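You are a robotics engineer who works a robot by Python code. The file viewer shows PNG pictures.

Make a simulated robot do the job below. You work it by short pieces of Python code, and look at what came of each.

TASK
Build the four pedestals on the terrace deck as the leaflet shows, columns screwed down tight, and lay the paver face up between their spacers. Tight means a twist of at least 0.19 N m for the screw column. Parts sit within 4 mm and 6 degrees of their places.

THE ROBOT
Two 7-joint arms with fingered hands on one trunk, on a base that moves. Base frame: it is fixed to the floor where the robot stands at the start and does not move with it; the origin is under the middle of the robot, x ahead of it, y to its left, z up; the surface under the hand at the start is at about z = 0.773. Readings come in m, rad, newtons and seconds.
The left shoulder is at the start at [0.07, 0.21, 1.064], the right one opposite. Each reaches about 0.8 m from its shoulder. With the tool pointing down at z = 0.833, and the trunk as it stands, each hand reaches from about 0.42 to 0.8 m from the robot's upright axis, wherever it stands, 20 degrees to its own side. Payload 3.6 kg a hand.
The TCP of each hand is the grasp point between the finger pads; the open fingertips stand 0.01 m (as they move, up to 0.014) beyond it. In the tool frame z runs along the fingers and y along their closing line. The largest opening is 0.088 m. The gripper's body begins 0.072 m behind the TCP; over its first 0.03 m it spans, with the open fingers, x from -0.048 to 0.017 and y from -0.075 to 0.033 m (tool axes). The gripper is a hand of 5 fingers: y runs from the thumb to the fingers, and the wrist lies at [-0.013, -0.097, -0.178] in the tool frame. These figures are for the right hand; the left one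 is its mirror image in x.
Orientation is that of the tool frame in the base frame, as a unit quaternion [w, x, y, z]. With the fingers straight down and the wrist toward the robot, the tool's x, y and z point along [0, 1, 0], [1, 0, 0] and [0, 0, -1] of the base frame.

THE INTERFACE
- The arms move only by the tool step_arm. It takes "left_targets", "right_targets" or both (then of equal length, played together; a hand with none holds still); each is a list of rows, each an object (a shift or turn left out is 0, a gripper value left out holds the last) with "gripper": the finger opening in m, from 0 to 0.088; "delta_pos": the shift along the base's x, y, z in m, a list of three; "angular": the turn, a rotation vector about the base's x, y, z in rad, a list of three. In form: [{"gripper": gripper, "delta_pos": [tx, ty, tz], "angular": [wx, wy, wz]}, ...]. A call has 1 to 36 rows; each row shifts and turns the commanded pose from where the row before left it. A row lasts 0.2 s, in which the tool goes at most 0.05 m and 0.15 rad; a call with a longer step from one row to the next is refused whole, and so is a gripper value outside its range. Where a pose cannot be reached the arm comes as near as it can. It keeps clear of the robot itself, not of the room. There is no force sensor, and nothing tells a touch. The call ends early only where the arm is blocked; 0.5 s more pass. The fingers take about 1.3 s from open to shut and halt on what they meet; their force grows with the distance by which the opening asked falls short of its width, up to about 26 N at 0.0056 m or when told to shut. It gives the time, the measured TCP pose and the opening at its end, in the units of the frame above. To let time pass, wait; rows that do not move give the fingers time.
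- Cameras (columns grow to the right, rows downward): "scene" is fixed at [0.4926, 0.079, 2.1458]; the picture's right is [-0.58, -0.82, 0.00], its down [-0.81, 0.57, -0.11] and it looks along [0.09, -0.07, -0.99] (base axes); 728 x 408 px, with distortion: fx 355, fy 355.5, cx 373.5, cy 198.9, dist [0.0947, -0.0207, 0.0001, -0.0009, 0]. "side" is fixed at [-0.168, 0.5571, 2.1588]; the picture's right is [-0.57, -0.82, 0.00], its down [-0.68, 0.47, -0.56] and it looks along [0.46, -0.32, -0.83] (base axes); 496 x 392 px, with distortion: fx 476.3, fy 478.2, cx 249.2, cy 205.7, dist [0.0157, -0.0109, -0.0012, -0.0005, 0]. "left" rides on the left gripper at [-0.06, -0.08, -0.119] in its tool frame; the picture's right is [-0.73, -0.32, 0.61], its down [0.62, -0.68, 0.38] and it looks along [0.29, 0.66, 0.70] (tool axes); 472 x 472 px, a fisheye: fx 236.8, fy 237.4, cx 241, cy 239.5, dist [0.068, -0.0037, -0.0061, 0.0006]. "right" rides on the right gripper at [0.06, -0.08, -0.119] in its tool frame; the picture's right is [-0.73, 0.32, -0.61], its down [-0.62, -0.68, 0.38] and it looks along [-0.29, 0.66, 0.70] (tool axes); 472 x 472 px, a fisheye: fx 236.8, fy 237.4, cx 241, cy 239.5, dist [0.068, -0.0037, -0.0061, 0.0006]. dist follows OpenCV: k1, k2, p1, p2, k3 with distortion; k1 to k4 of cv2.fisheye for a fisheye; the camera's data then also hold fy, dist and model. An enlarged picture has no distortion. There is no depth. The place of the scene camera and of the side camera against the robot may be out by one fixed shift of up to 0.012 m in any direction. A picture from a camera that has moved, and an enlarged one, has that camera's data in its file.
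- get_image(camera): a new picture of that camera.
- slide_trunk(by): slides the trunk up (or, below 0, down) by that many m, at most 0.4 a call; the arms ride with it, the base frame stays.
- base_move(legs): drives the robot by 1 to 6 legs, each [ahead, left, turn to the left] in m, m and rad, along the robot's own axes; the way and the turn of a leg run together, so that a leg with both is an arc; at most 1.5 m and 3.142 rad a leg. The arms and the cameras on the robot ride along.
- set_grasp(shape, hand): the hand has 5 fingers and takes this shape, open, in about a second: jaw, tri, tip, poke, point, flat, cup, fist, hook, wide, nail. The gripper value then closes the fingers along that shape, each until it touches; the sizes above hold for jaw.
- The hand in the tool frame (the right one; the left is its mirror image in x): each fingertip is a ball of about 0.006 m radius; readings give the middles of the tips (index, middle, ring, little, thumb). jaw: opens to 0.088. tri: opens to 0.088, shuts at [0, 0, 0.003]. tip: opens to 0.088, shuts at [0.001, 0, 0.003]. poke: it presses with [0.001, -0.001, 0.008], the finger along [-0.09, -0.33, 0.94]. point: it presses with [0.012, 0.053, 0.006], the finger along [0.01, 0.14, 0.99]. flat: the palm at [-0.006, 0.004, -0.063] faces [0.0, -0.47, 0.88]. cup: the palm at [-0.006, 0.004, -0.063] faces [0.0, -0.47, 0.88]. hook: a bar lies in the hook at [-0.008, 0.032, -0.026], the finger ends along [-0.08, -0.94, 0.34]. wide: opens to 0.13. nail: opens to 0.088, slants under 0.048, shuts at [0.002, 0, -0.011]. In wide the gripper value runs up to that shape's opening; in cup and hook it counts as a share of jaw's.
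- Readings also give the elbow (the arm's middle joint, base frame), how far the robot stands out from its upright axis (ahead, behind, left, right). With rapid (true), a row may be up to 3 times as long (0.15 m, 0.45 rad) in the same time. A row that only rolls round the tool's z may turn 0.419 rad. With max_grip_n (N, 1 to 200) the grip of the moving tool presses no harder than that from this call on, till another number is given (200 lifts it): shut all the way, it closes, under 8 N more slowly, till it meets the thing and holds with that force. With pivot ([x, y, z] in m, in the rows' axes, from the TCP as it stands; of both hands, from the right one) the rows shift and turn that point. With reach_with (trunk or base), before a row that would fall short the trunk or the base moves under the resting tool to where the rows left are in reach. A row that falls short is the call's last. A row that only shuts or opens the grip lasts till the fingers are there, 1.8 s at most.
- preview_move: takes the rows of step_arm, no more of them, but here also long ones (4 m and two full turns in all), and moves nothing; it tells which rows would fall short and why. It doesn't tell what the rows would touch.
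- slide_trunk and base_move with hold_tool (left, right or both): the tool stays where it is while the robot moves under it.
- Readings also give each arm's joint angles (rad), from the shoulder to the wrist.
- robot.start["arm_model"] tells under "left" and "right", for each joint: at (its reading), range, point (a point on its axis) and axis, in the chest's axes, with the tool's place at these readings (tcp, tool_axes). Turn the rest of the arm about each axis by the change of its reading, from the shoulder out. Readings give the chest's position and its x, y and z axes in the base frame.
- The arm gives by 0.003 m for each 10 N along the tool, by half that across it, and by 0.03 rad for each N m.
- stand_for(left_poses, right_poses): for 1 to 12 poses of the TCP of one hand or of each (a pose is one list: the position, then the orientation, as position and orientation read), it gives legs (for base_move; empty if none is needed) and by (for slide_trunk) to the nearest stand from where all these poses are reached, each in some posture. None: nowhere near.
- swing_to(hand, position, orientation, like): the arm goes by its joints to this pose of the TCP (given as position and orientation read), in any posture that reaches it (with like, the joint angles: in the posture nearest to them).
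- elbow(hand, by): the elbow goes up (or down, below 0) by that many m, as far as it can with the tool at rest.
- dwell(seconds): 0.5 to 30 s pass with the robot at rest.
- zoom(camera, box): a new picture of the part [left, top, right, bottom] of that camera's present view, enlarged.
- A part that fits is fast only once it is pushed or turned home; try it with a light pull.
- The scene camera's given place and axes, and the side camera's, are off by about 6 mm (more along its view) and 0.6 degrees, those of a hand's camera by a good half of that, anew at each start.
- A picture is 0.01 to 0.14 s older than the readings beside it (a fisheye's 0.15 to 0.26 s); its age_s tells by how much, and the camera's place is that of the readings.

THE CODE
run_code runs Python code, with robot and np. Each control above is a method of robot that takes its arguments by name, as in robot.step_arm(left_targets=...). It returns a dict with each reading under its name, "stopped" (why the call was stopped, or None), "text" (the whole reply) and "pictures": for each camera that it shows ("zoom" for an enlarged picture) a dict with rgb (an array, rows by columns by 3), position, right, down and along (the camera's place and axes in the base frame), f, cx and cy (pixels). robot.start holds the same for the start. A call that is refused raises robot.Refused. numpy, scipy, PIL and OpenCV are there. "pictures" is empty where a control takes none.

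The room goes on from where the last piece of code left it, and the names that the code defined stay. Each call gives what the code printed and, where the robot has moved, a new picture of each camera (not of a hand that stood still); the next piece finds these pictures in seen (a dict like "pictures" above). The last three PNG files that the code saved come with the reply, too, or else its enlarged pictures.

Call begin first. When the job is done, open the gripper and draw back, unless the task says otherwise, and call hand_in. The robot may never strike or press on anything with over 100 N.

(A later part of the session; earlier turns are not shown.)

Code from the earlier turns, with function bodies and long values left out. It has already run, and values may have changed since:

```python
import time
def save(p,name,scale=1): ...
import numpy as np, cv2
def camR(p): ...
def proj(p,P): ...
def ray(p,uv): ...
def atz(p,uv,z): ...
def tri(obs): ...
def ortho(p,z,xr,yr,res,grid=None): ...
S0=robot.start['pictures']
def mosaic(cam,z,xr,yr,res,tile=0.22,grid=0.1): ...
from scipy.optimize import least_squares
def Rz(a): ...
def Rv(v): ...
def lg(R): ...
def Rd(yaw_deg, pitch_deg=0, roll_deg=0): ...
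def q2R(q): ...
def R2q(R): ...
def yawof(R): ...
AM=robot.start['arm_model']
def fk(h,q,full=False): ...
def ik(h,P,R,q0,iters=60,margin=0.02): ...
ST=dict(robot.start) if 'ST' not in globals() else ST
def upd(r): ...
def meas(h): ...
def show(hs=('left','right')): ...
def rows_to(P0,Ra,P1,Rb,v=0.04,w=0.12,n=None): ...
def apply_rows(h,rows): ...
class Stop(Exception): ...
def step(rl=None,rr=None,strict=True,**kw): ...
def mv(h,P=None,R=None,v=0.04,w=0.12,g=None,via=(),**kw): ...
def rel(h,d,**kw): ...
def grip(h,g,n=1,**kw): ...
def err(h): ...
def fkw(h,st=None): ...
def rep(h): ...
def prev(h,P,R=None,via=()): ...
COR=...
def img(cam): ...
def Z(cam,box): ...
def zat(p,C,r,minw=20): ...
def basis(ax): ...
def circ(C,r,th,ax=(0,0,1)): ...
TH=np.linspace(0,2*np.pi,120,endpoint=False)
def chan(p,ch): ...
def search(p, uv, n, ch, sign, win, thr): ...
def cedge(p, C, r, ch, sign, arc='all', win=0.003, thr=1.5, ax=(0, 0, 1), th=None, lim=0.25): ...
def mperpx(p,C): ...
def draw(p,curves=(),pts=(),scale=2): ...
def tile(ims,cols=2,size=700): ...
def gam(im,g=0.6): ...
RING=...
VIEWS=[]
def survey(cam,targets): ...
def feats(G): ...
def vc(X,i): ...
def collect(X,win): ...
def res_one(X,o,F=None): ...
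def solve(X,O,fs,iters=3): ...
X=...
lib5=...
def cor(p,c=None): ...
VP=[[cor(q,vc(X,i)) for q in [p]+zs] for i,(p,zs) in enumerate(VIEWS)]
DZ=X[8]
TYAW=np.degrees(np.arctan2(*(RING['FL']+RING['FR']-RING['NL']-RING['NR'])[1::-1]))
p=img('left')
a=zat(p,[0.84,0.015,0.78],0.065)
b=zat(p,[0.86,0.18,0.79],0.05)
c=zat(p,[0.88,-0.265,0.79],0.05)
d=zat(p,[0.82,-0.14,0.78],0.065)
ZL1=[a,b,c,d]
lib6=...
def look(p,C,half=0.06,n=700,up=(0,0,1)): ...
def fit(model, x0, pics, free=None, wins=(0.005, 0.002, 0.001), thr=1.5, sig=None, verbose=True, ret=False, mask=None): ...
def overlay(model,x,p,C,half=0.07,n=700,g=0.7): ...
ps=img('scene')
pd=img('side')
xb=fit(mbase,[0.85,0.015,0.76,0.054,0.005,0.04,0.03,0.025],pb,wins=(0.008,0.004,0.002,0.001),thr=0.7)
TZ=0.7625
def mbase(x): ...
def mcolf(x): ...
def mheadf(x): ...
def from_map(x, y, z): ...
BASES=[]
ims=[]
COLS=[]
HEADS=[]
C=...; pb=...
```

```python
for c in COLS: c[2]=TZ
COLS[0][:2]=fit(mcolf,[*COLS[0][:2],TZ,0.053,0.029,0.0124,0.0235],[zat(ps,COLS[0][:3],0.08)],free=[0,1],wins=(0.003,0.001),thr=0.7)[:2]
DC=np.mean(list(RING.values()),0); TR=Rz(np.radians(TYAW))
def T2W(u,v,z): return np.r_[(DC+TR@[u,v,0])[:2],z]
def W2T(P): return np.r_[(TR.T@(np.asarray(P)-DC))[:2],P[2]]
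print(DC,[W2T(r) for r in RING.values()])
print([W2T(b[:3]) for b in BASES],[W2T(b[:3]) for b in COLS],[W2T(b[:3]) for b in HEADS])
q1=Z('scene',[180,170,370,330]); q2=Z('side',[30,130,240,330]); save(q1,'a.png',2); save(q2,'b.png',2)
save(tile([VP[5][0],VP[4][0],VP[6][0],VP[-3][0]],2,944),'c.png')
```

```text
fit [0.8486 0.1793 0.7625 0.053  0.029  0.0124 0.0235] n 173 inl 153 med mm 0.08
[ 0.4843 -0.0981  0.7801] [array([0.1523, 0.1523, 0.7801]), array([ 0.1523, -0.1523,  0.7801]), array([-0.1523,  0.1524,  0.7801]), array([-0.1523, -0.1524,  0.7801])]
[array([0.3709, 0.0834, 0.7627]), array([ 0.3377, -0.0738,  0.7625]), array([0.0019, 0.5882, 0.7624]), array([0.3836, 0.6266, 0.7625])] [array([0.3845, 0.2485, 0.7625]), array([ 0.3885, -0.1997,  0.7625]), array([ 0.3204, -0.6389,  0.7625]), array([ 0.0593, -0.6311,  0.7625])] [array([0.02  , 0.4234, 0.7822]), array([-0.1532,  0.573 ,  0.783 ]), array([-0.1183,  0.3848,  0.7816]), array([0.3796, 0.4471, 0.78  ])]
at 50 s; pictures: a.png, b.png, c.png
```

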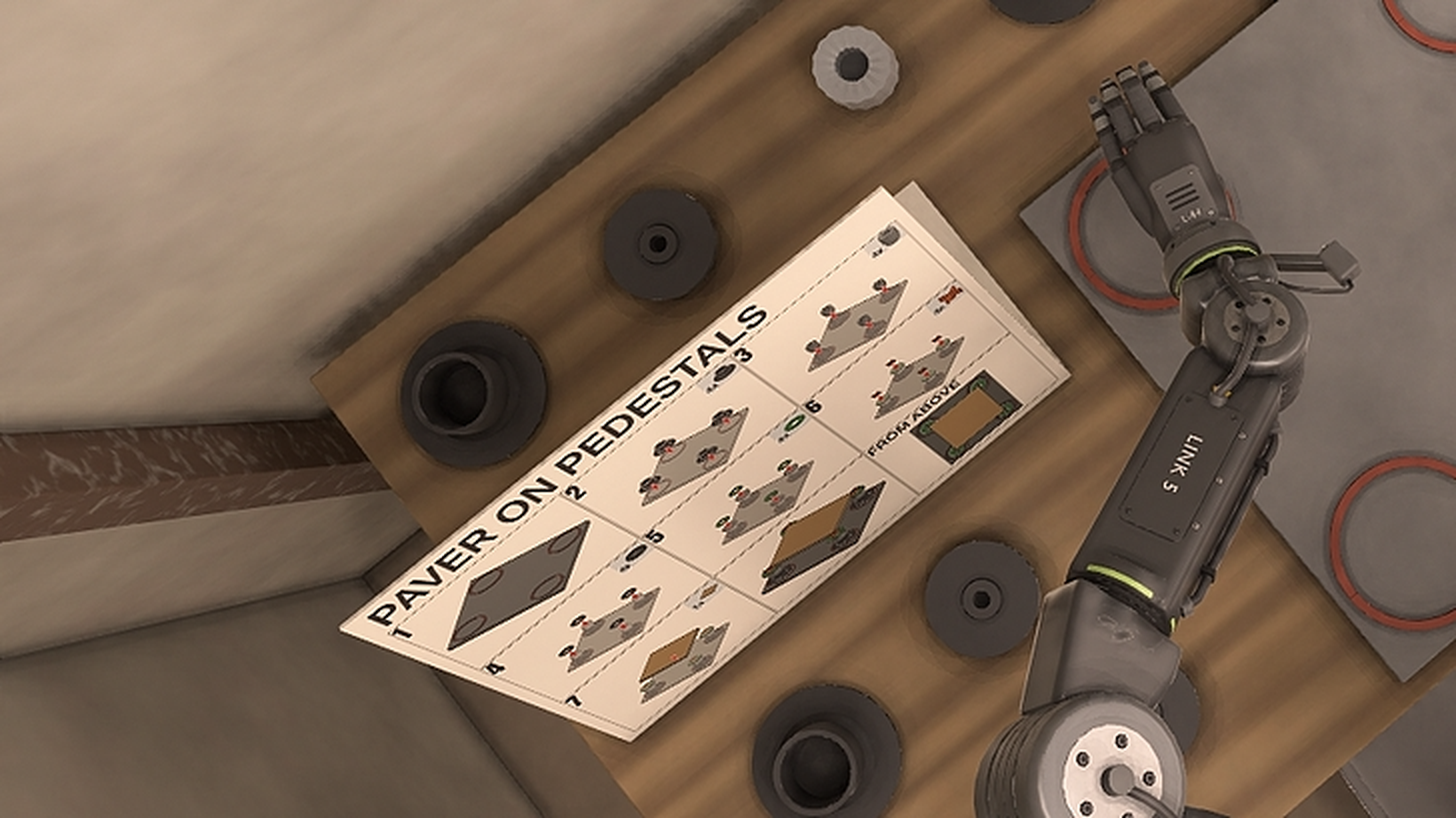

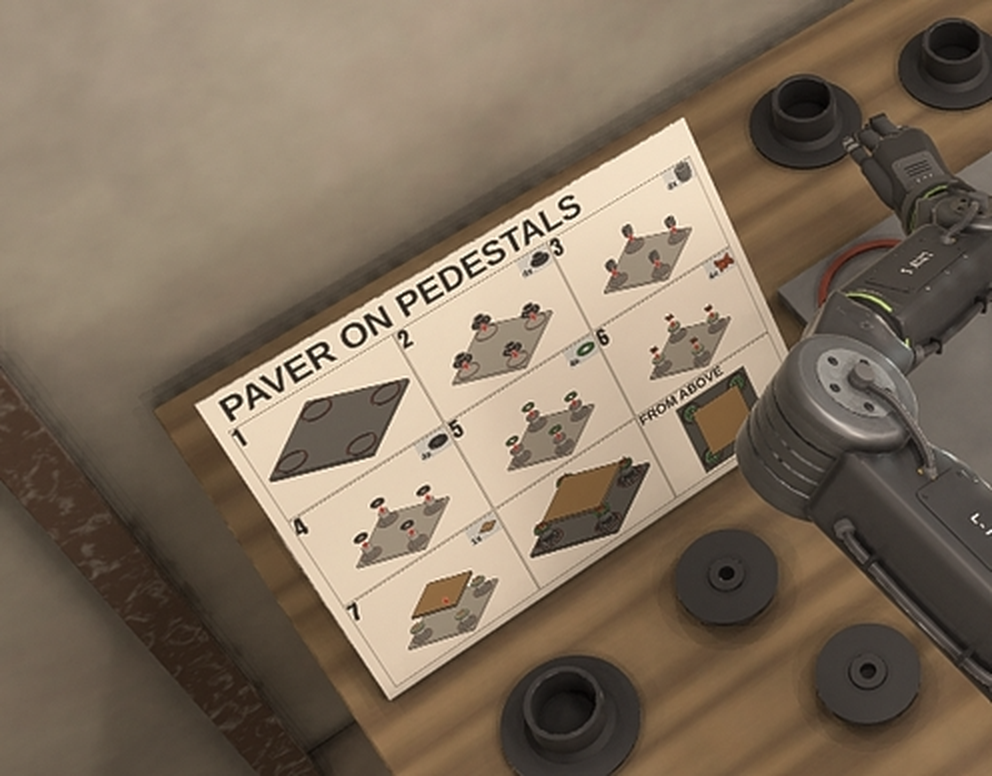

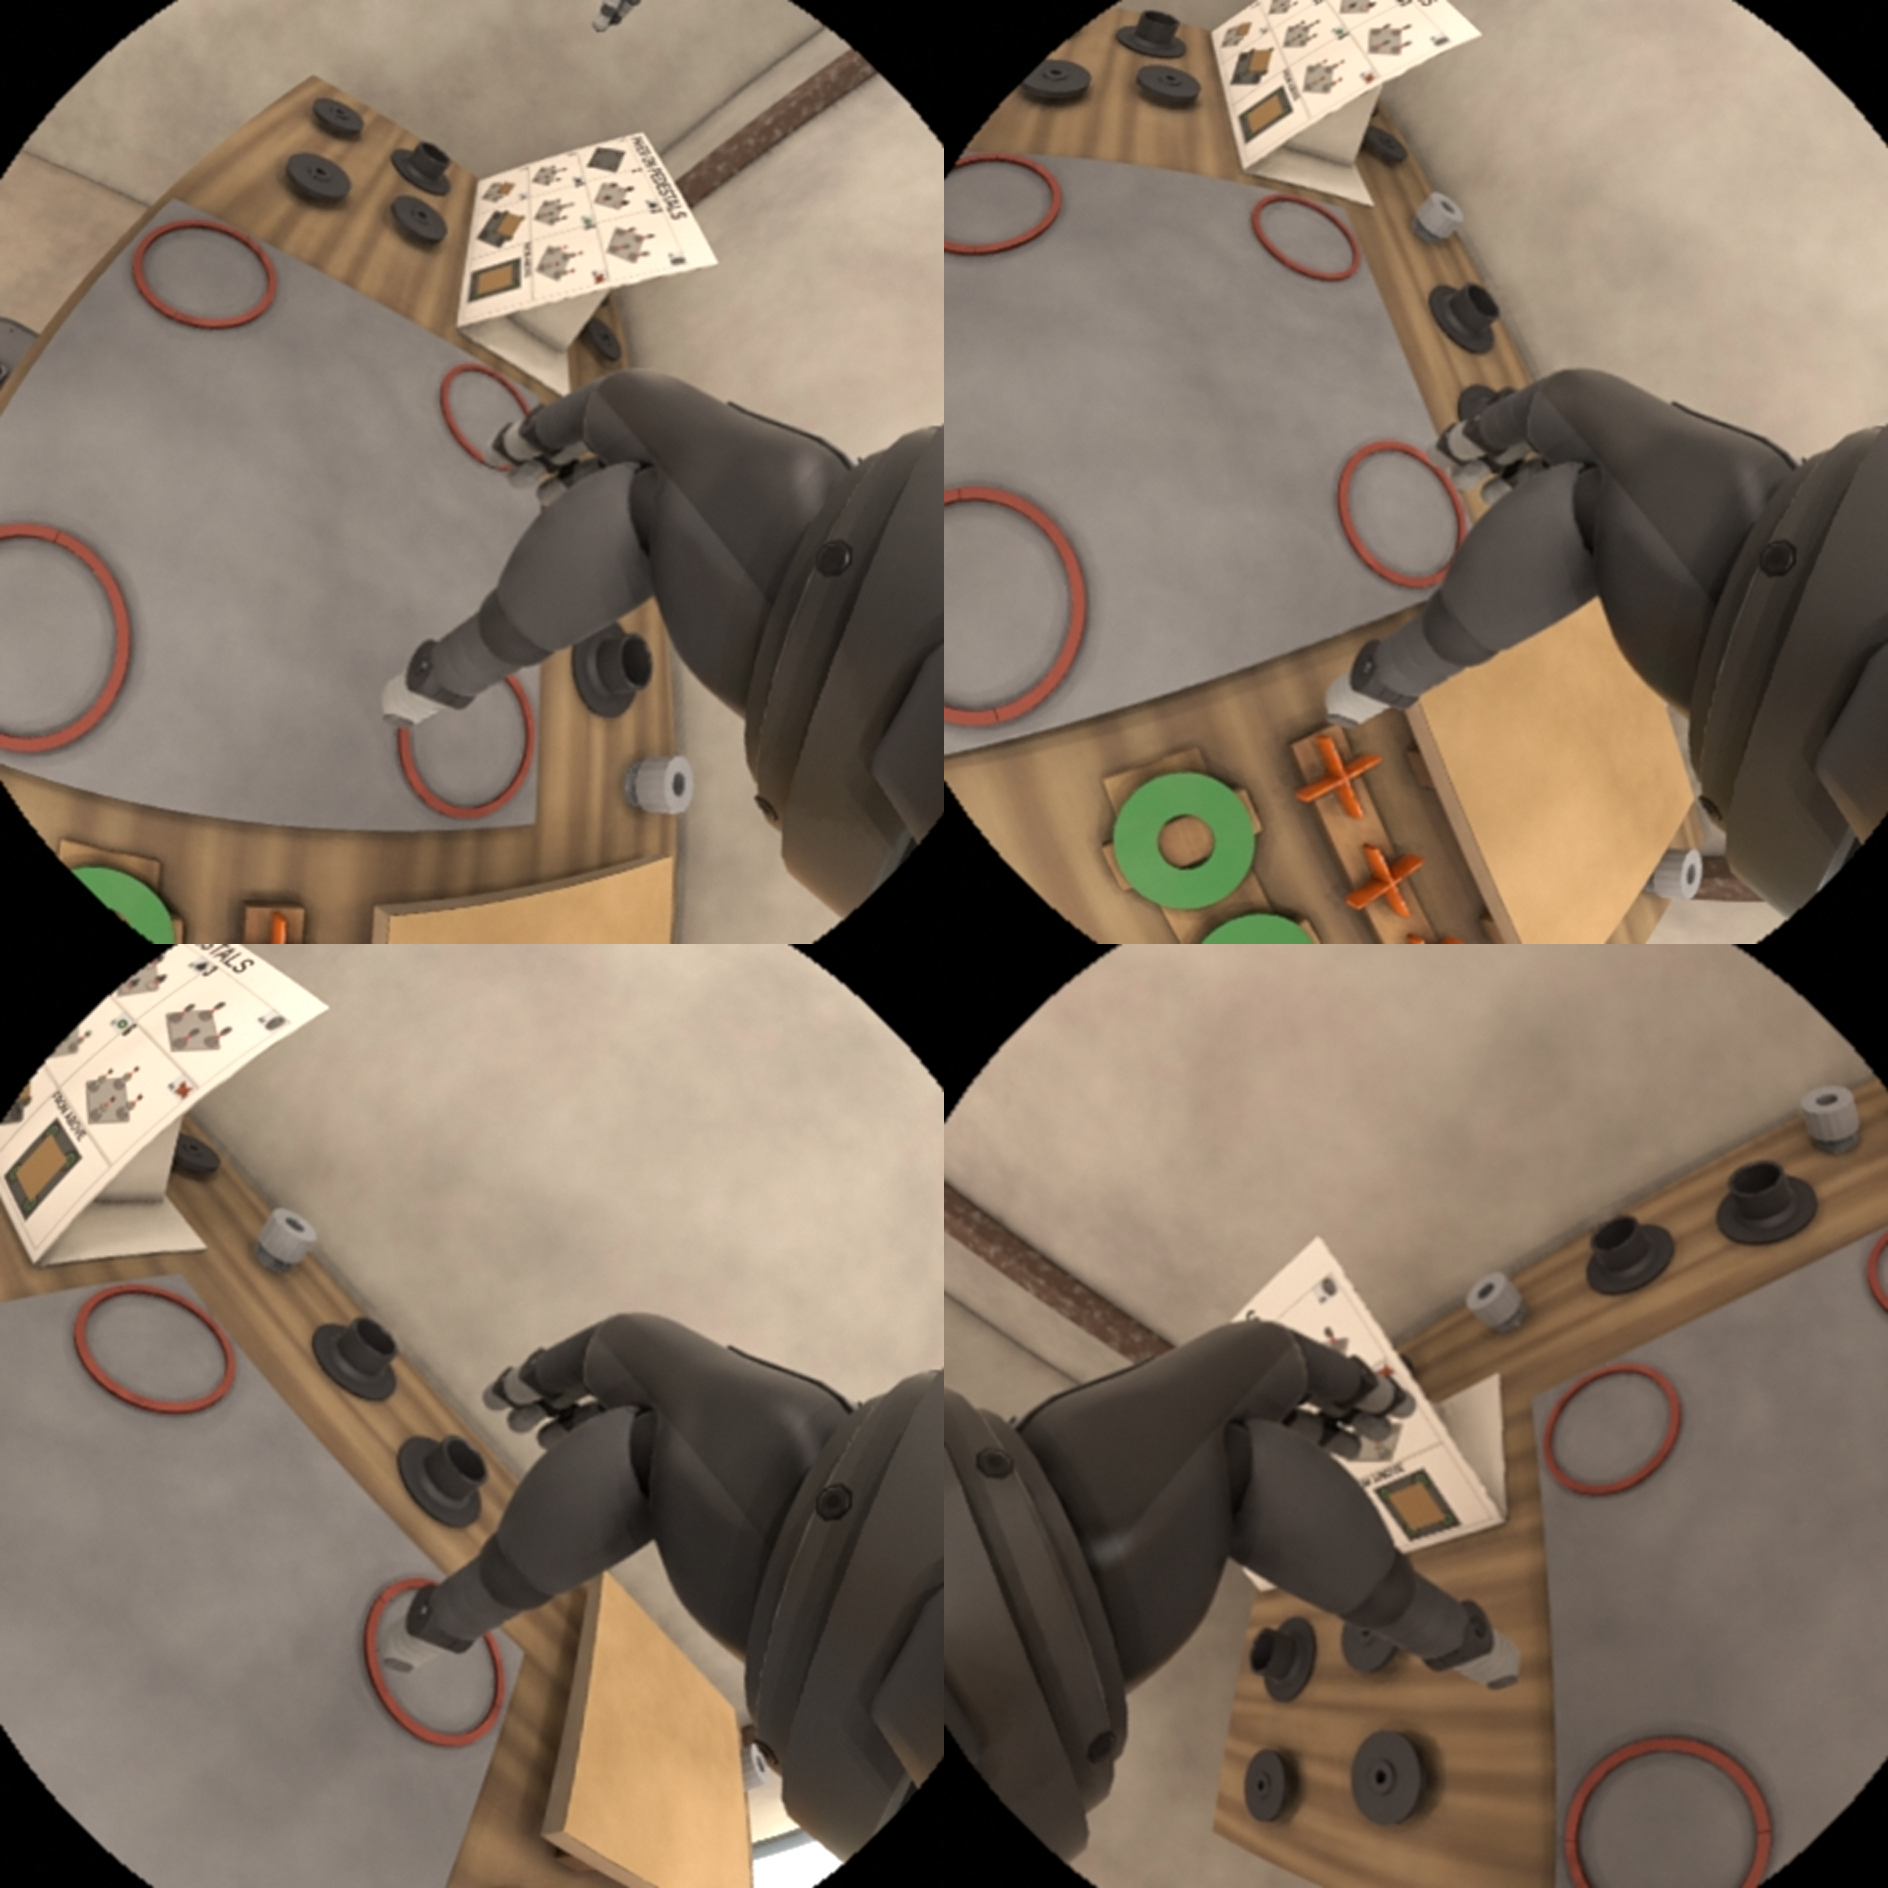

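```python
v5=VP[5][0]; v4=VP[4][0]; v6=VP[6][0]; v7=VP[-3][0]
h2=lambda u,v:((u+0.5)/2-0.5,(v+0.5)/2-0.5)
def TT(nm,obs):
    X_,e=tri(obs); print(nm,X_,'T',W2T(X_),np.round(np.array(e)*1000,1)); return X_
TT('TL',[(q1,h2(340,629)),(q2,h2(195,405)),(v5,h2(643,133))])
TT('TR',[(q1,h2(882,186)),(q2,h2(684,119)),(v5,h2(717,262)),(v6,h2(329,1007-944))])
TT('BL',[(q1,h2(631,742)),(q2,h2(391,699))])
TT('BR',[(q1,h2(1071,375)),(v5,h2(458,326)),(v7,h2(1506-944,1520-944))])
TT('footBackR',[(q1,h2(913,181)),(v6,h2(207,1248-944)),(v7,h2(1499-944,1375-944))])
TT('tableBL',[(q1,h2(311,379)),(q2,h2(156,408))])
TT('strut foot',[(v6,h2(163,1200-944)),(v5,h2(566,352))])
TT('strut top',[(v6,h2(180,1118-944)),(v5,h2(606,291))])
print('floor corner',W2T(atz(q1,h2(363,579),0)[0]),W2T(atz(q1,h2(570,818),0)[0]),W2T(atz(q1,h2(420,532),0)[0]),W2T(atz(q2,h2(355,722),0)[0]))
print('table',[W2T(atz(ps,u,TZ)[0]) for u in [(309,397),(594,150),(475,22)]])
print('floor line left from v5',W2T(atz(v5,h2(30,152),0)[0]),W2T(atz(v5,h2(150,215),0)[0]))
print('robot',W2T([0,0,0]))
save(Z('scene',[0,150,420,408]),'a.png',2)
save(Z('side',[0,180,300,392]),'b.png',2)
```

```text
TL [0.6867 0.6097 1.0262] T [0.2563 0.6901 1.0262] [0.2 0.4 0.4]
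TR [0.7182 0.1919 1.0265] T [0.2555 0.2711 1.0265] [2.  1.  1.6 0.4]
BL [0.5354 0.5972 0.7687] T [0.1045 0.6893 0.7687] [0.1 0.1]
BR [0.569  0.1789 0.7687] T [0.1058 0.2696 0.7687] [1.3 1.2 2.2]
footBackR [0.7601 0.1952 0.7625] T [0.2975 0.2711 0.7625] [0.2 1.3 1.4]
tableBL [0.8987 0.6514 0.7637] T [0.4709 0.7154 0.7637] [0.1 0.1]
strut foot [0.7439 0.2759 0.7687] T [0.2876 0.3528 0.7687] [3. 3.]
strut top [0.6852 0.2346 0.8893] T [0.2259 0.3162 0.8893] [9. 9.]
floor corner [0.4874 1.099  0.    ] [0.1224 1.0762 0.    ] [0.4881 1.0164 0.    ] [0.4914 0.7304 0.    ]
table [array([-0.2436,  0.7123,  0.7625]), array([-0.2406, -0.7124,  0.7625]), array([ 0.4568, -0.7146,  0.7625])]
floor line left from v5 [-1.1371  1.1059  0.    ] [-0.6122  1.062   0.    ]
robot [-0.4753  0.1351  0.    ]
at 50 s; pictures: a.png, b.png
```

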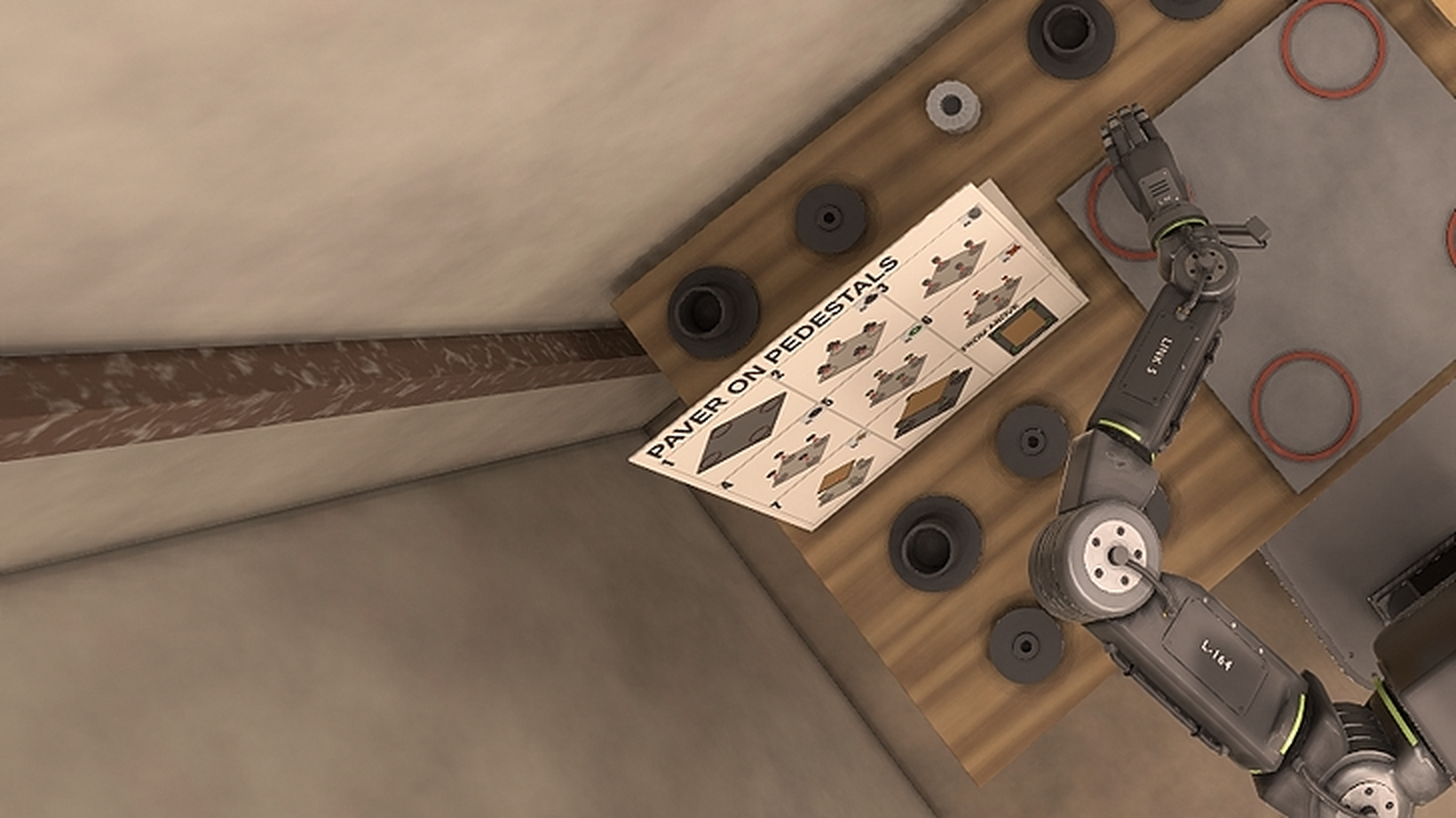

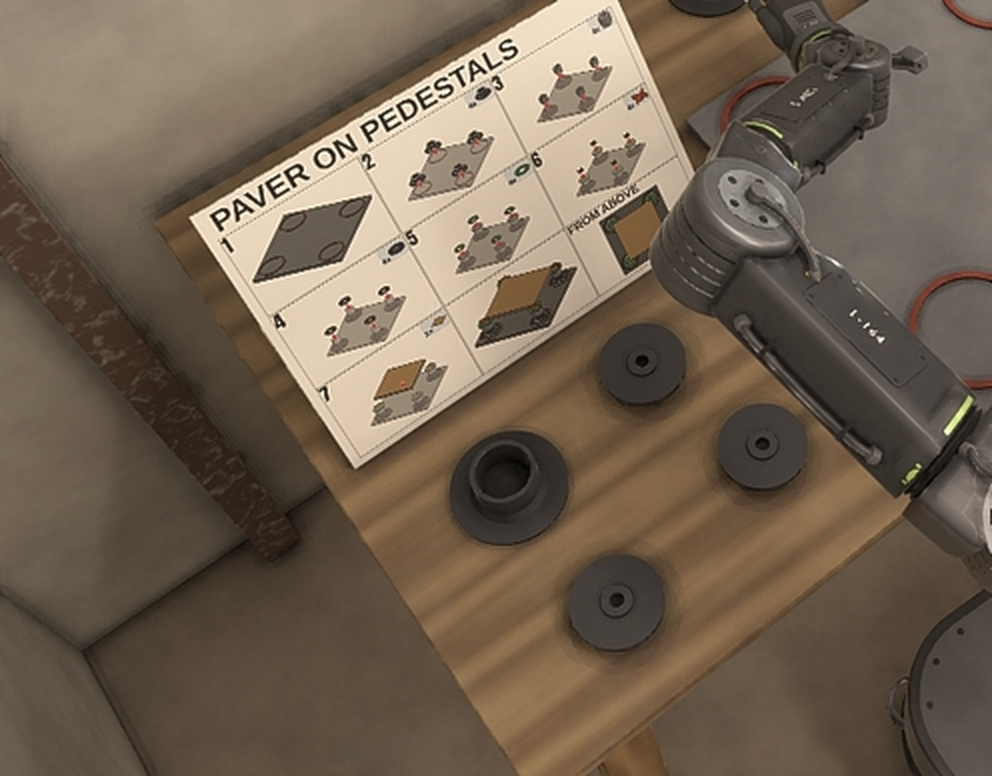

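```python
mv('left',[0.45,0.1,1.0],Rd(-10),via=[([0.6,0.02,0.97],Rd(-10,15))]); rep('left')
save(Z('scene',[350,230,640,408]),'a.png',2)
save(Z('side',[230,170,496,392]),'b.png',2)
```

```text
left cmd [0.45 0.1  1.  ] yaw -10.0 err mm [ 2.5 -0.7  1. ] deg [-0.01 -0.16 -0.23] fk-cmd [ 0.8 -0.9  0.2] grip 0.0879 q [ 2.46  0.69 -2.15  2.21  1.49 -1.02  1.34] chestz 1.0631
at 52 s; pictures: scene, left, side, a.png, b.png
```

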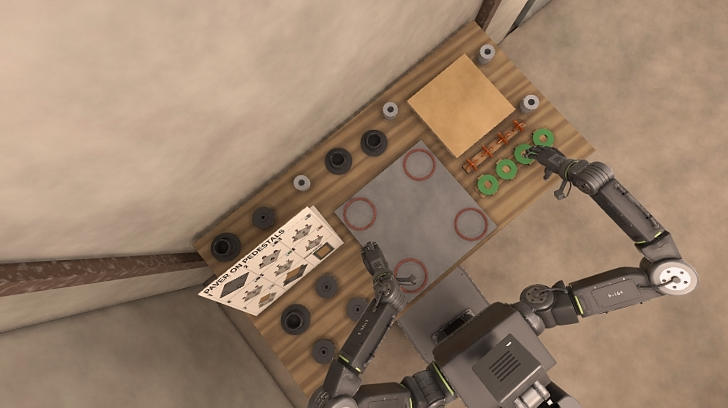

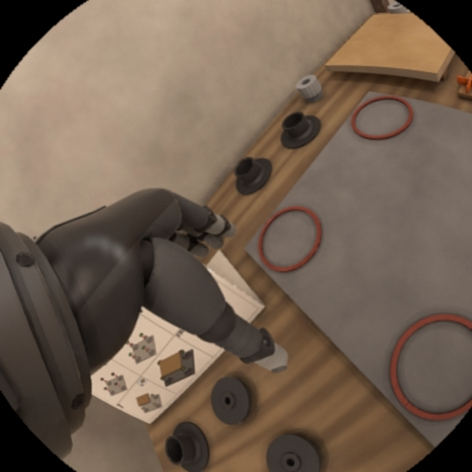

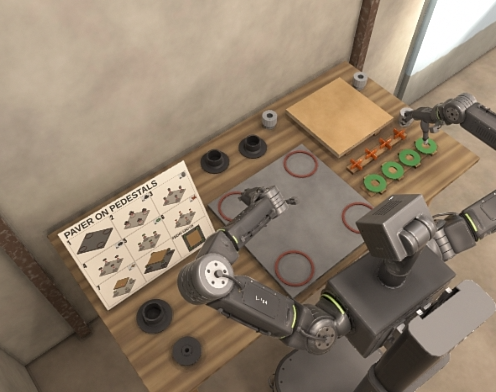

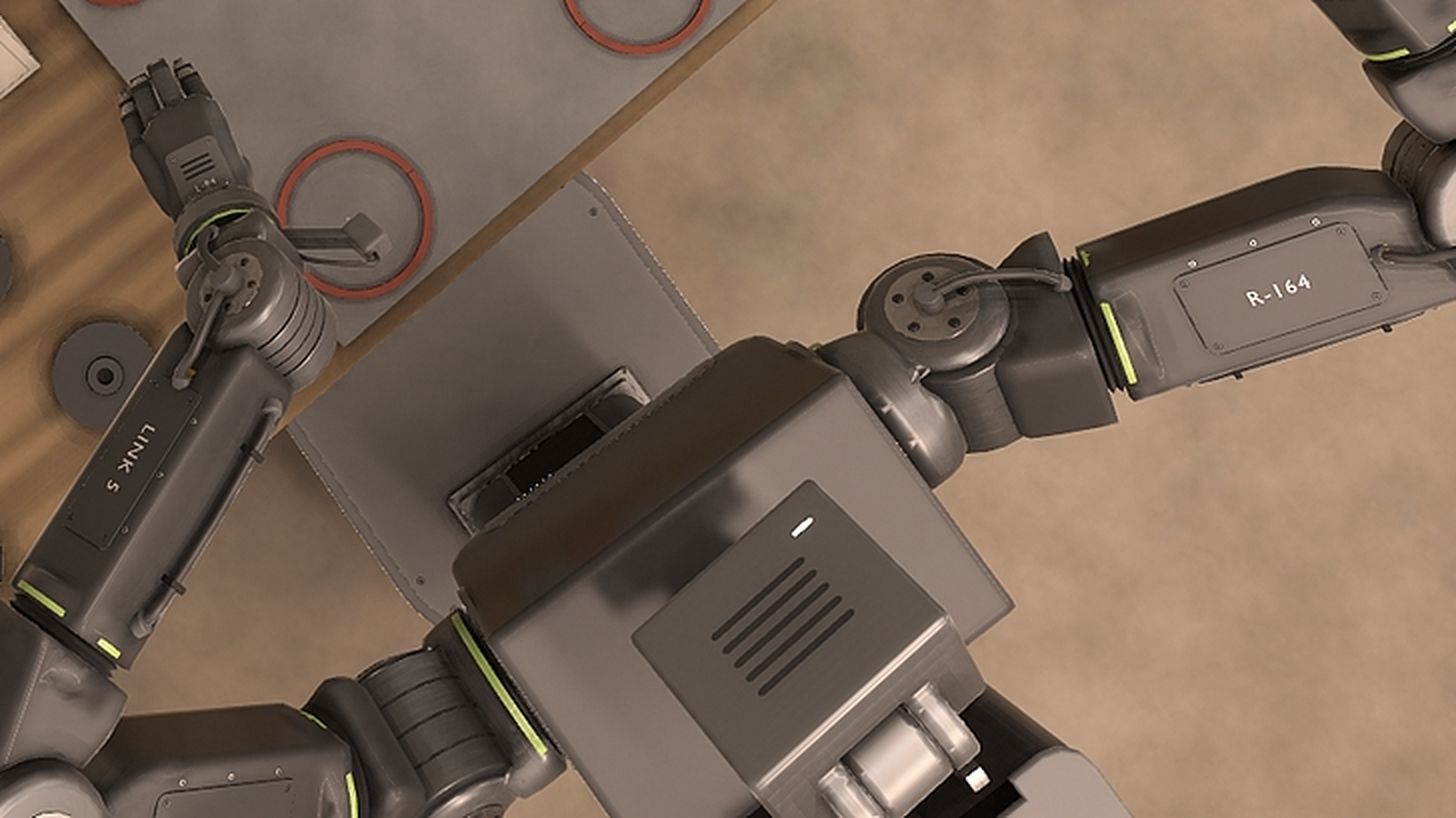

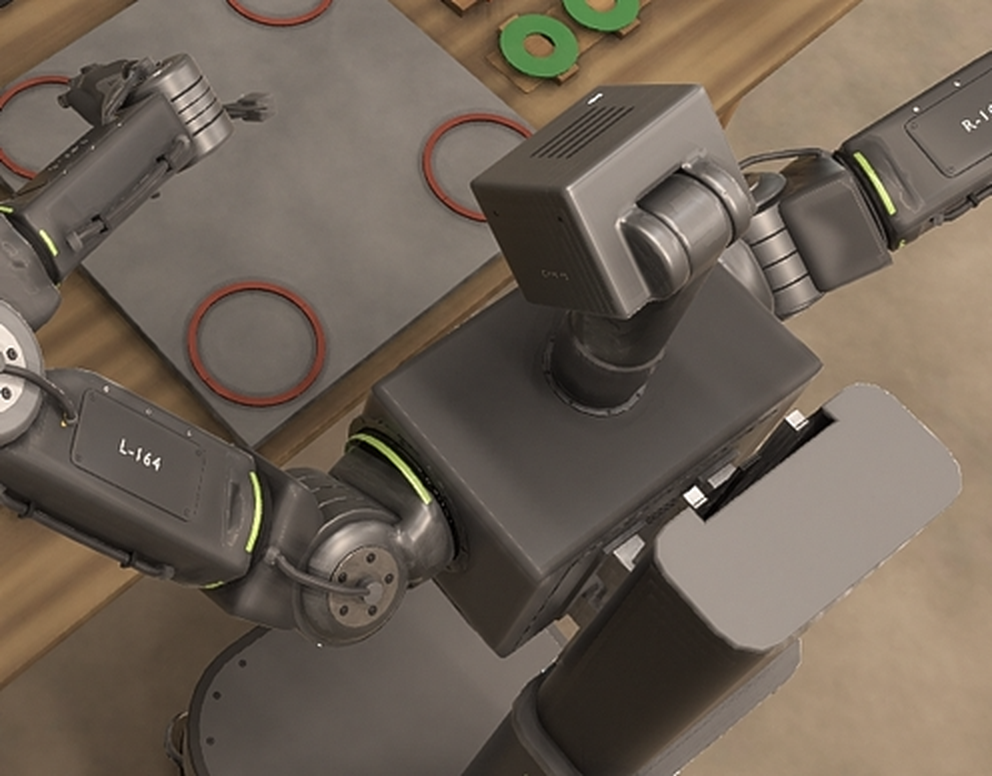

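```python
r=prev('right',[0.22,-0.55,0.93],Rd(80))
r=prev('right',[0.25,-0.60,0.93],Rd(90,10))
r=prev('right',[0.15,-0.65,0.90],Rd(70,0))
```

```text
right hand would fall short: row 1 (row 1: joint 5, 6 at its end (1 is at the shoulder); short by 0.01 m and 0.07 rad; another posture of the arm reaches the last pose; with reach_with the robot looks for a place from which the rows are in reach)
right fingertips at the last pose, as now bent (base frame): [[0.224, -0.501, 0.928], [0.238, -0.503, 0.927], [0.252, -0.505, 0.93], [0.264, -0.51, 0.946], [0.212, -0.6, 0.929]]
right hand would fall short: row 1 (row 1: joint 5, 6 at its end (1 is at the shoulder); short by 0.076 m and 0.576 rad; no clear posture reaches the last pose from here; it does with the base 0.0 m ahead and -0.1 to the left and the trunk moved by 0.15; it does with the tool turned by [-0.524, 0.0, 0.0] rad about the base axes; with reach_with the robot looks for a place from which the rows are in reach)
right fingertips at the last pose, as now bent (base frame): [[0.245, -0.552, 0.937], [0.259, -0.551, 0.936], [0.273, -0.551, 0.939], [0.286, -0.556, 0.954], [0.25, -0.65, 0.921]]
right hand would fall short: row 1 (row 1: joint 5, 6 at its end (1 is at the shoulder); short by 0.06 m and 0.227 rad; the last pose is in reach with the trunk moved by 0.15 m; with reach_with the robot looks for a place from which the rows are in reach)
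right fingertips at the last pose, as now bent (base frame): [[0.163, -0.603, 0.898], [0.176, -0.607, 0.897], [0.189, -0.612, 0.9], [0.201, -0.618, 0.916], [0.133, -0.698, 0.899]]
at 52 s; pictures: scene, side
```

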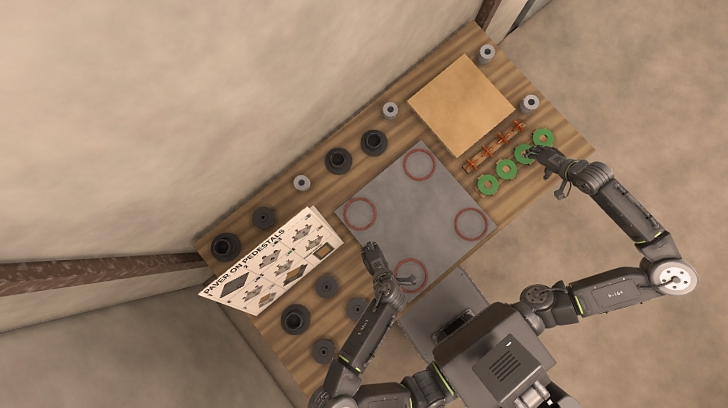

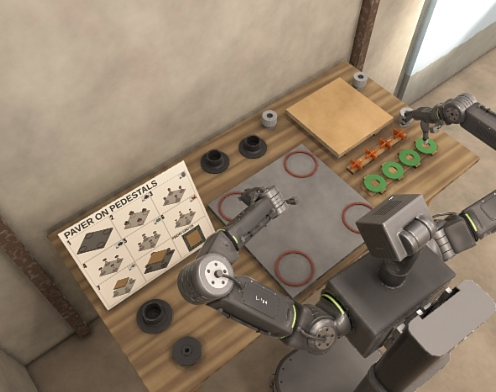

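```python
r=prev('right',[0.2,-0.45,0.85],Rd(75),via=[([0.22,-0.47,0.98],Rd(60))])
if 'every row' in r['text']:
    mv('right',[0.2,-0.45,0.85],Rd(75),via=[([0.22,-0.47,0.98],Rd(60))]); upd(robot.dwell(seconds=0.5)); rep('right')
    PB=img('right'); save(look(PB,[0.1,0.1,0.45],1.0,1000),'a.png')
```

```text
every row is in reach
right fingertips at the last pose, as now bent (base frame): [[0.208, -0.402, 0.848], [0.222, -0.405, 0.847], [0.236, -0.408, 0.85], [0.248, -0.414, 0.866], [0.187, -0.499, 0.849]]
right cmd [ 0.2  -0.45  0.85] yaw 75.0 err mm [-0.6  0.7  1.8] deg [ 0.23 -0.03 -0.06] fk-cmd [-0.5  1.8  1.2] grip 0.0877 q [ 1.12  2.22 -1.5   2.06  2.38 -1.21 -1.74] chestz 1.0624
at 56 s; pictures: scene, right, side, a.png
```

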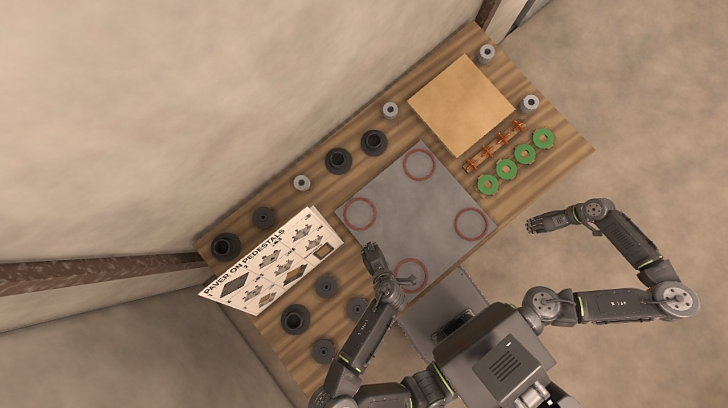

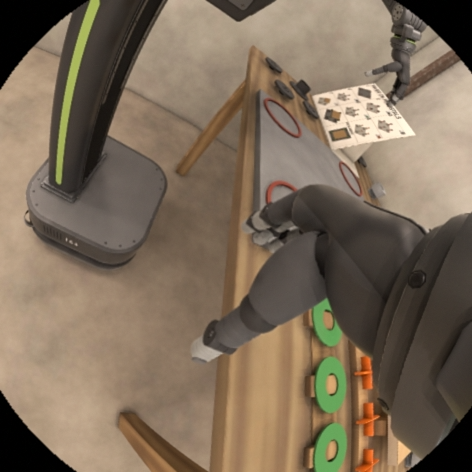

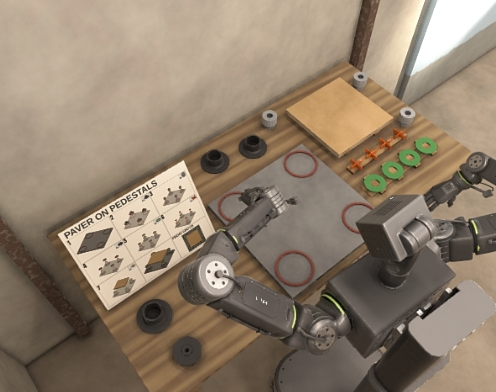

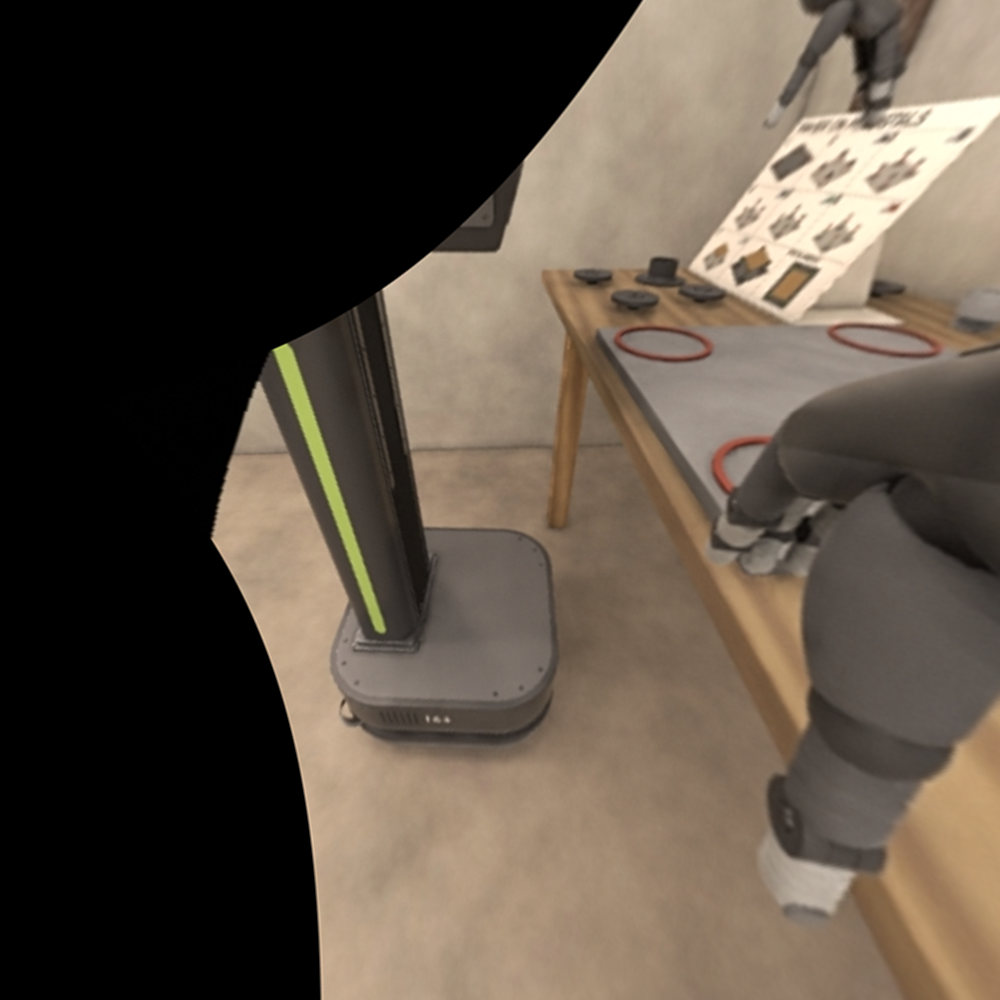

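```python
L=look(PB,[0.1,0.1,0.45],1.0,1000)
print('leg FL foot',W2T(atz(L,[557,527],0)[0]),'leg FR foot',W2T(atz(PB,[124,415],0)[0]))
def aty(p,uv,y):
    D=ray(p,uv)[0]; o=p['position']; return o+D*(y-o[1])/D[1]
def atx(p,uv,x):
    D=ray(p,uv)[0]; o=p['position']; return o+D*(x-o[0])/D[0]
print('leg top',W2T(aty(L,[575,365],atz(L,[557,527],0)[0][1])))
for z in (0.15,0.2,0.25,0.3):
    print(z,atz(L,[[556,620],[550,560],[490,529],[440,702],[332,660],[418,645],[436,555],[355,645]],z)[:,:2].round(3).tolist())
print('floor',atz(L,[[450,742],[548,715]],0.02))
print('chest bottom front',aty(L,[500,250],-0.12),aty(L,[520,165],-0.12), 'column front',aty(L,[383,295],0.06),aty(L,[352,310],-0.08))
q=Z('scene',[350,230,640,408]); 
for z in (0.15,0.2,0.25,0.3): print(z,atz(q,[h2(590,175),h2(715,345),h2(285,430),h2(420,610),h2(625,368),h2(447,497)],z)[:,:2].round(3).tolist())
print(ST['stands out'])
```

```text
leg FL foot [-0.154   0.5995  0.    ] leg FR foot [-0.1657 -0.5997 -0.    ]
leg top [-0.1614  0.6001  0.571 ]
0.15 [[0.234, 0.024], [0.231, 0.207], [0.065, 0.319], [-0.008, -0.17], [-0.253, -0.092], [-0.075, -0.05], [-0.076, 0.214], [-0.214, -0.055]]
0.2 [[0.228, -0.009], [0.225, 0.163], [0.068, 0.268], [-0.001, -0.191], [-0.23, -0.117], [-0.063, -0.078], [-0.064, 0.17], [-0.194, -0.083]]
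0.25 [[0.221, -0.042], [0.218, 0.119], [0.072, 0.218], [0.007, -0.212], [-0.207, -0.143], [-0.051, -0.107], [-0.052, 0.125], [-0.173, -0.111]]
0.3 [[0.214, -0.074], [0.211, 0.076], [0.075, 0.167], [0.015, -0.233], [-0.185, -0.168], [-0.039, -0.135], [-0.04, 0.081], [-0.153, -0.139]]
floor [[ 0.0046 -0.1981  0.02  ]
 [ 0.217  -0.1359  0.02  ]]
chest bottom front [ 0.1081 -0.12    0.9128] [ 0.1231 -0.12    0.9676] column front [-0.052   0.06    0.8335] [-0.0441 -0.08    0.8533]
0.15 [[0.118, -0.233], [-0.123, -0.235], [0.089, 0.231], [-0.162, 0.221], [-0.083, -0.133], [-0.08, 0.122]]
0.2 [[0.127, -0.225], [-0.107, -0.227], [0.099, 0.227], [-0.146, 0.218], [-0.068, -0.128], [-0.065, 0.121]]
0.25 [[0.137, -0.218], [-0.092, -0.219], [0.11, 0.224], [-0.129, 0.214], [-0.054, -0.122], [-0.051, 0.12]]
0.3 [[0.146, -0.21], [-0.076, -0.211], [0.12, 0.22], [-0.113, 0.211], [-0.039, -0.117], [-0.036, 0.119]]
[0.518, 0.267, 0.461, 0.607]
at 56 s; pictures: 204_zoom.png
```

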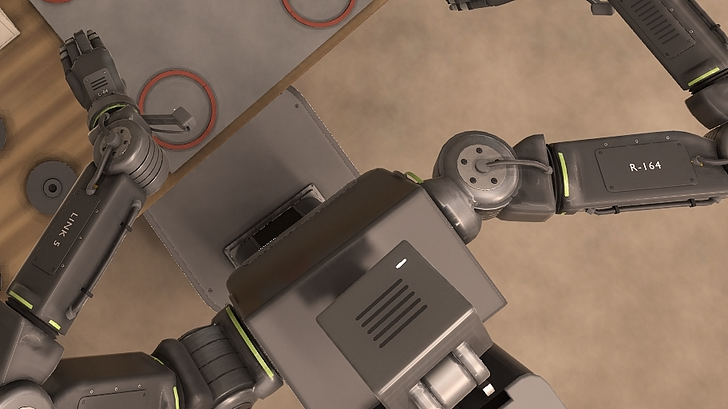

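```python
lib7=r'''
def spheres(h,q):
    # in chest frame: centres, radii, names
    P,R,pts,axs=fk(h,q,True); s=1 if h=='right' else -1
    C=[];r=[];nm=[]
    def seg(a,b,rad,n,name):
        for t in np.linspace(0,1,n): C.append(a+(b-a)*t); r.append(rad); nm.append(name)
    T=lambda x,y,z:P+R@np.array([s*x,y,z])
    seg(pts[1],pts[3],0.055,6,'upper'); seg(pts[3],pts[3],0.06,1,'elbow')
    seg(pts[3],pts[4],0.052,3,'fore'); seg(pts[4],pts[5],0.047,7,'fore'); seg(pts[5],pts[5],0.056,1,'wrist')
    seg(pts[5],T(-0.013,-0.035,-0.095),0.04,4,'wrist2'); seg(T(-0.013,-0.02,-0.08),T(-0.013,0.015,-0.06),0.036,2,'palm')
    seg(T(0.02,-0.07,-0.14),T(0.062,-0.085,-0.125),0.02,3,'cam')
    seg(T(0.005,0.05,-0.03),T(-0.036,0.05,-0.03),0.015,3,'fing'); seg(T(0.005,0.05,0),T(-0.023,0.05,0),0.009,2,'tips'); seg(T(0,-0.05,0),T(0,-0.035,-0.06),0.012,3,'thumb')
    return np.array(C),np.array(r),nm
def dbox(P,lo,hi):
    d=np.maximum(np.maximum(np.array(lo)-P,P-np.array(hi)),0); ins=np.minimum(np.maximum(np.array(lo)-P,P-np.array(hi)).max(1),0)
    return np.linalg.norm(d,axis=1)+ins
def dseg2(P,a,b,v0,v1):
    a=np.array(a);b=np.array(b);Q=P[:,[0,2]]; t=np.clip((Q-a)@(b-a)/((b-a)@(b-a)),0,1); d=np.linalg.norm(Q-(a+t[:,None]*(b-a)),axis=1)
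    dv=np.maximum(np.maximum(v0-P[:,1],P[:,1]-v1),0); return np.hypot(d,dv)
def obst(P):
    return {'leaf':np.minimum(dseg2(P,[0.105,0.769],[0.259,1.027],0.27,0.69),dseg2(P,[0.29,0.769],[0.2,0.93],0.31,0.65)),
     'wall':0.485-P[:,0],'lwall':1.07-P[:,1],'post':dbox(P,[0.42,0.76,0],[0.5,0.88,3])}
def toT(C,b):
    # b=(u,v,heading in table frame, chest z)
    return C@Rz(b[2]).T+np.array([b[0],b[1],b[3]])
def baseT():
    x,y,a=ST['robot x, y, heading']; c=ST['chest position']; ax=ST['chest axes'][0]
    return np.r_[W2T(c)[:2],np.arctan2(ax[1],ax[0])-np.radians(TYAW),c[2]]
def clear(h,q=None,b=None,v=True):
    q=ST[h+'_joint angles'] if q is None else q; b=baseT() if b is None else b
    C,r,nm=spheres(h,q); P=toT(C,b); o=obst(P); out={}
    for k,d in o.items():
        i=np.argmin(d-r); out[k]=(round(float((d-r)[i]),3),nm[i])
    return out
def body_clear(b):
    col=toT(np.array([[-0.05,0.11,0],[-0.05,-0.11,0]]),b); c1=-0.243-col[:,0].max()
    legs=np.array([[-0.15,0.6,0],[-0.15,-0.6,0]]); L=(legs-[b[0],b[1],0])@Rz(b[2]); L[:,2]=0
    c2=(dbox(L,[-0.145,-0.145,-1],[0.145,0.145,1])-0.085-0.03).min()
    return c1,c2
'''
open('lib7.py','w').write(lib7); exec(lib7)
from scipy.optimize import minimize
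def optim(h,tgt,roll=0.,pitch=0.,seed=0,head=None):
    rg=np.array(AM[h]['range']); rs=np.random.RandomState(seed)
    yaw=rs.uniform(-100,100); b=np.array([-0.25,rs.uniform(0.1,0.3),0,rs.uniform(1.1,1.35)])
    q,e=ik(h,np.array(tgt)-[b[0],b[1],b[3]],Rd(yaw),rs.uniform(rg[:,0],rg[:,1]))
    x0=np.r_[q,b,np.radians(yaw),0,0,0.]
    def eq(x):
        P,R=fk(h,x[:7]); b=x[7:11]
        return np.r_[toT(P[None],b)[0]-tgt,0.2*lg(Rz(b[2])@R@Rd(*np.degrees(x[11:14])).T)]
    def ine(x):
        C,r,nm=spheres(h,x[:7]); P=toT(C,x[7:11]); o=obst(P); c=body_clear(x[7:11]); k=np.array([n not in('tips','fing','thumb') for n in nm])
        return np.r_[o['leaf']-r-x[14],(o['wall']-r)[k]-x[14],(o['lwall']-r).min()-x[14],(o['post']-r).min()-x[14],c[0]-0.03,c[1]-0.035]
    bd=[(a+0.12,b_-0.12) for a,b_ in rg]+[(-0.6,0),(-0.3,0.6),(-0.8,0.8) if head is None else (head,head),(1.0,1.38),(-2.5,2.5),(-pitch,pitch),(-roll,roll),(-0.2,0.2)]
    bd[3]=(0.35,bd[3][1])
    s=minimize(lambda x:-x[14],x0,method='SLSQP',bounds=bd,constraints=[{'type':'eq','fun':eq},{'type':'ineq','fun':ine}],options={'maxiter':60,'ftol':1e-5})
    return s.x,np.abs(eq(s.x)).max(),ine(s.x).min()
t=time.time()
for nm,tgt in [('base4',[0.384,0.627,0.787]),('head4',[0.38,0.447,0.777])]:
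  for h in ['left','right']:
    for seed in range(4):
        x,e,c=optim(h,np.array(tgt),seed=seed)
        if e<1e-3 and c>-1e-3: print(nm,h,'cl %.3f'%x[14],'q',x[:7].round(2),'b',x[7:11].round(3),'ypr',np.degrees(x[11:14]).round(0),clear(h,x[:7],x[7:11])['leaf'])
print(time.time()-t)
```

```text
base4 left cl -0.036 q [1.35 0.13 2.29 0.9  2.15 0.54 1.76] b [-0.226  0.165 -0.021  1.226] ypr [17. -0. -0.] (-0.036, 'fore')
base4 left cl -0.036 q [ 1.52  0.94 -2.3   0.78  1.95 -0.4   0.29] b [-0.364  0.263 -0.319  1.131] ypr [ 7. -0. -0.] (-0.036, 'fore')
base4 left cl -0.031 q [ 0.85  0.57 -0.64  0.45  1.5  -0.85 -1.12] b [-0.283  0.321 -0.147  1.237] ypr [-38.  -0.  -0.] (-0.031, 'fore')
base4 left cl -0.036 q [ 1.59  0.03  2.4   1.15 -1.08 -0.55 -1.52] b [-0.225  0.19   0.016  1.165] ypr [14. -0. -0.] (-0.036, 'fore')
base4 right cl -0.031 q [1.7  0.11 2.35 0.65 1.51 1.12 1.61] b [-0.33   0.364  0.8    1.023] ypr [85. -0. -0.] (-0.031, 'fore')
base4 right cl -0.039 q [ 1.38 -0.03 -1.18  0.35  0.62 -1.12  0.97] b [-0.298  0.301  0.621  1.035] ypr [ 8. -0. -0.] (-0.039, 'fore')
base4 right cl -0.034 q [ 1.14  0.38 -1.84  0.39  1.82 -0.4  -0.01] b [-0.317  0.351  0.8    1.235] ypr [46. -0. -0.] (-0.034, 'fore')
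head4 left cl -0.033 q [ 1.31 -0.25  2.45  1.06  2.48 -0.03  1.99] b [-0.243  0.229 -0.179  1.285] ypr [38. -0. -0.] (-0.033, 'fore')
head4 left cl -0.034 q [ 1.22  0.75 -1.5   1.39  1.03 -0.78  0.54] b [-0.249  0.235  0.005  1.103] ypr [-16.  -0.  -0.] (-0.034, 'fore')
head4 left cl -0.038 q [ 0.66  0.67 -0.55  0.35  0.85 -0.42  0.23] b [-0.367  0.203 -0.522  1.295] ypr [ 7. -0. -0.] (-0.038, 'fore')
head4 left cl -0.035 q [ 1.59 -0.23  2.38  1.31 -0.87 -0.45 -1.48] b [-0.234  0.106  0.001  1.168] ypr [18. -0. -0.] (-0.035, 'fore')
head4 right cl -0.032 q [ 1.17 -0.23  2.42  0.35  1.    0.27  2.83] b [-0.278  0.249  0.467  1.257] ypr [32. -0. -0.] (-0.032, 'fore')
head4 right cl -0.039 q [ 1.4  -0.26 -1.75  0.71  0.91 -1.24  1.5 ] b [-0.237  0.279  0.116  1.072] ypr [-13.  -0.  -0.] (-0.039, 'fore')
head4 right cl -0.036 q [ 1.05 -0.28 -1.31  0.35  0.37 -0.92  1.24] b [-0.247  0.279  0.207  1.199] ypr [-3. -0. -0.] (-0.036, 'fore')
head4 right cl -0.046 q [ 1.49  0.56  1.82  0.49 -1.81 -0.77  0.14] b [-0.504  0.564  0.796  1.022] ypr [-20.  -0.  -0.] (-0.046, 'fore')
14.044549703598022
at 56 s; pictures: none, as the robot has not moved
```

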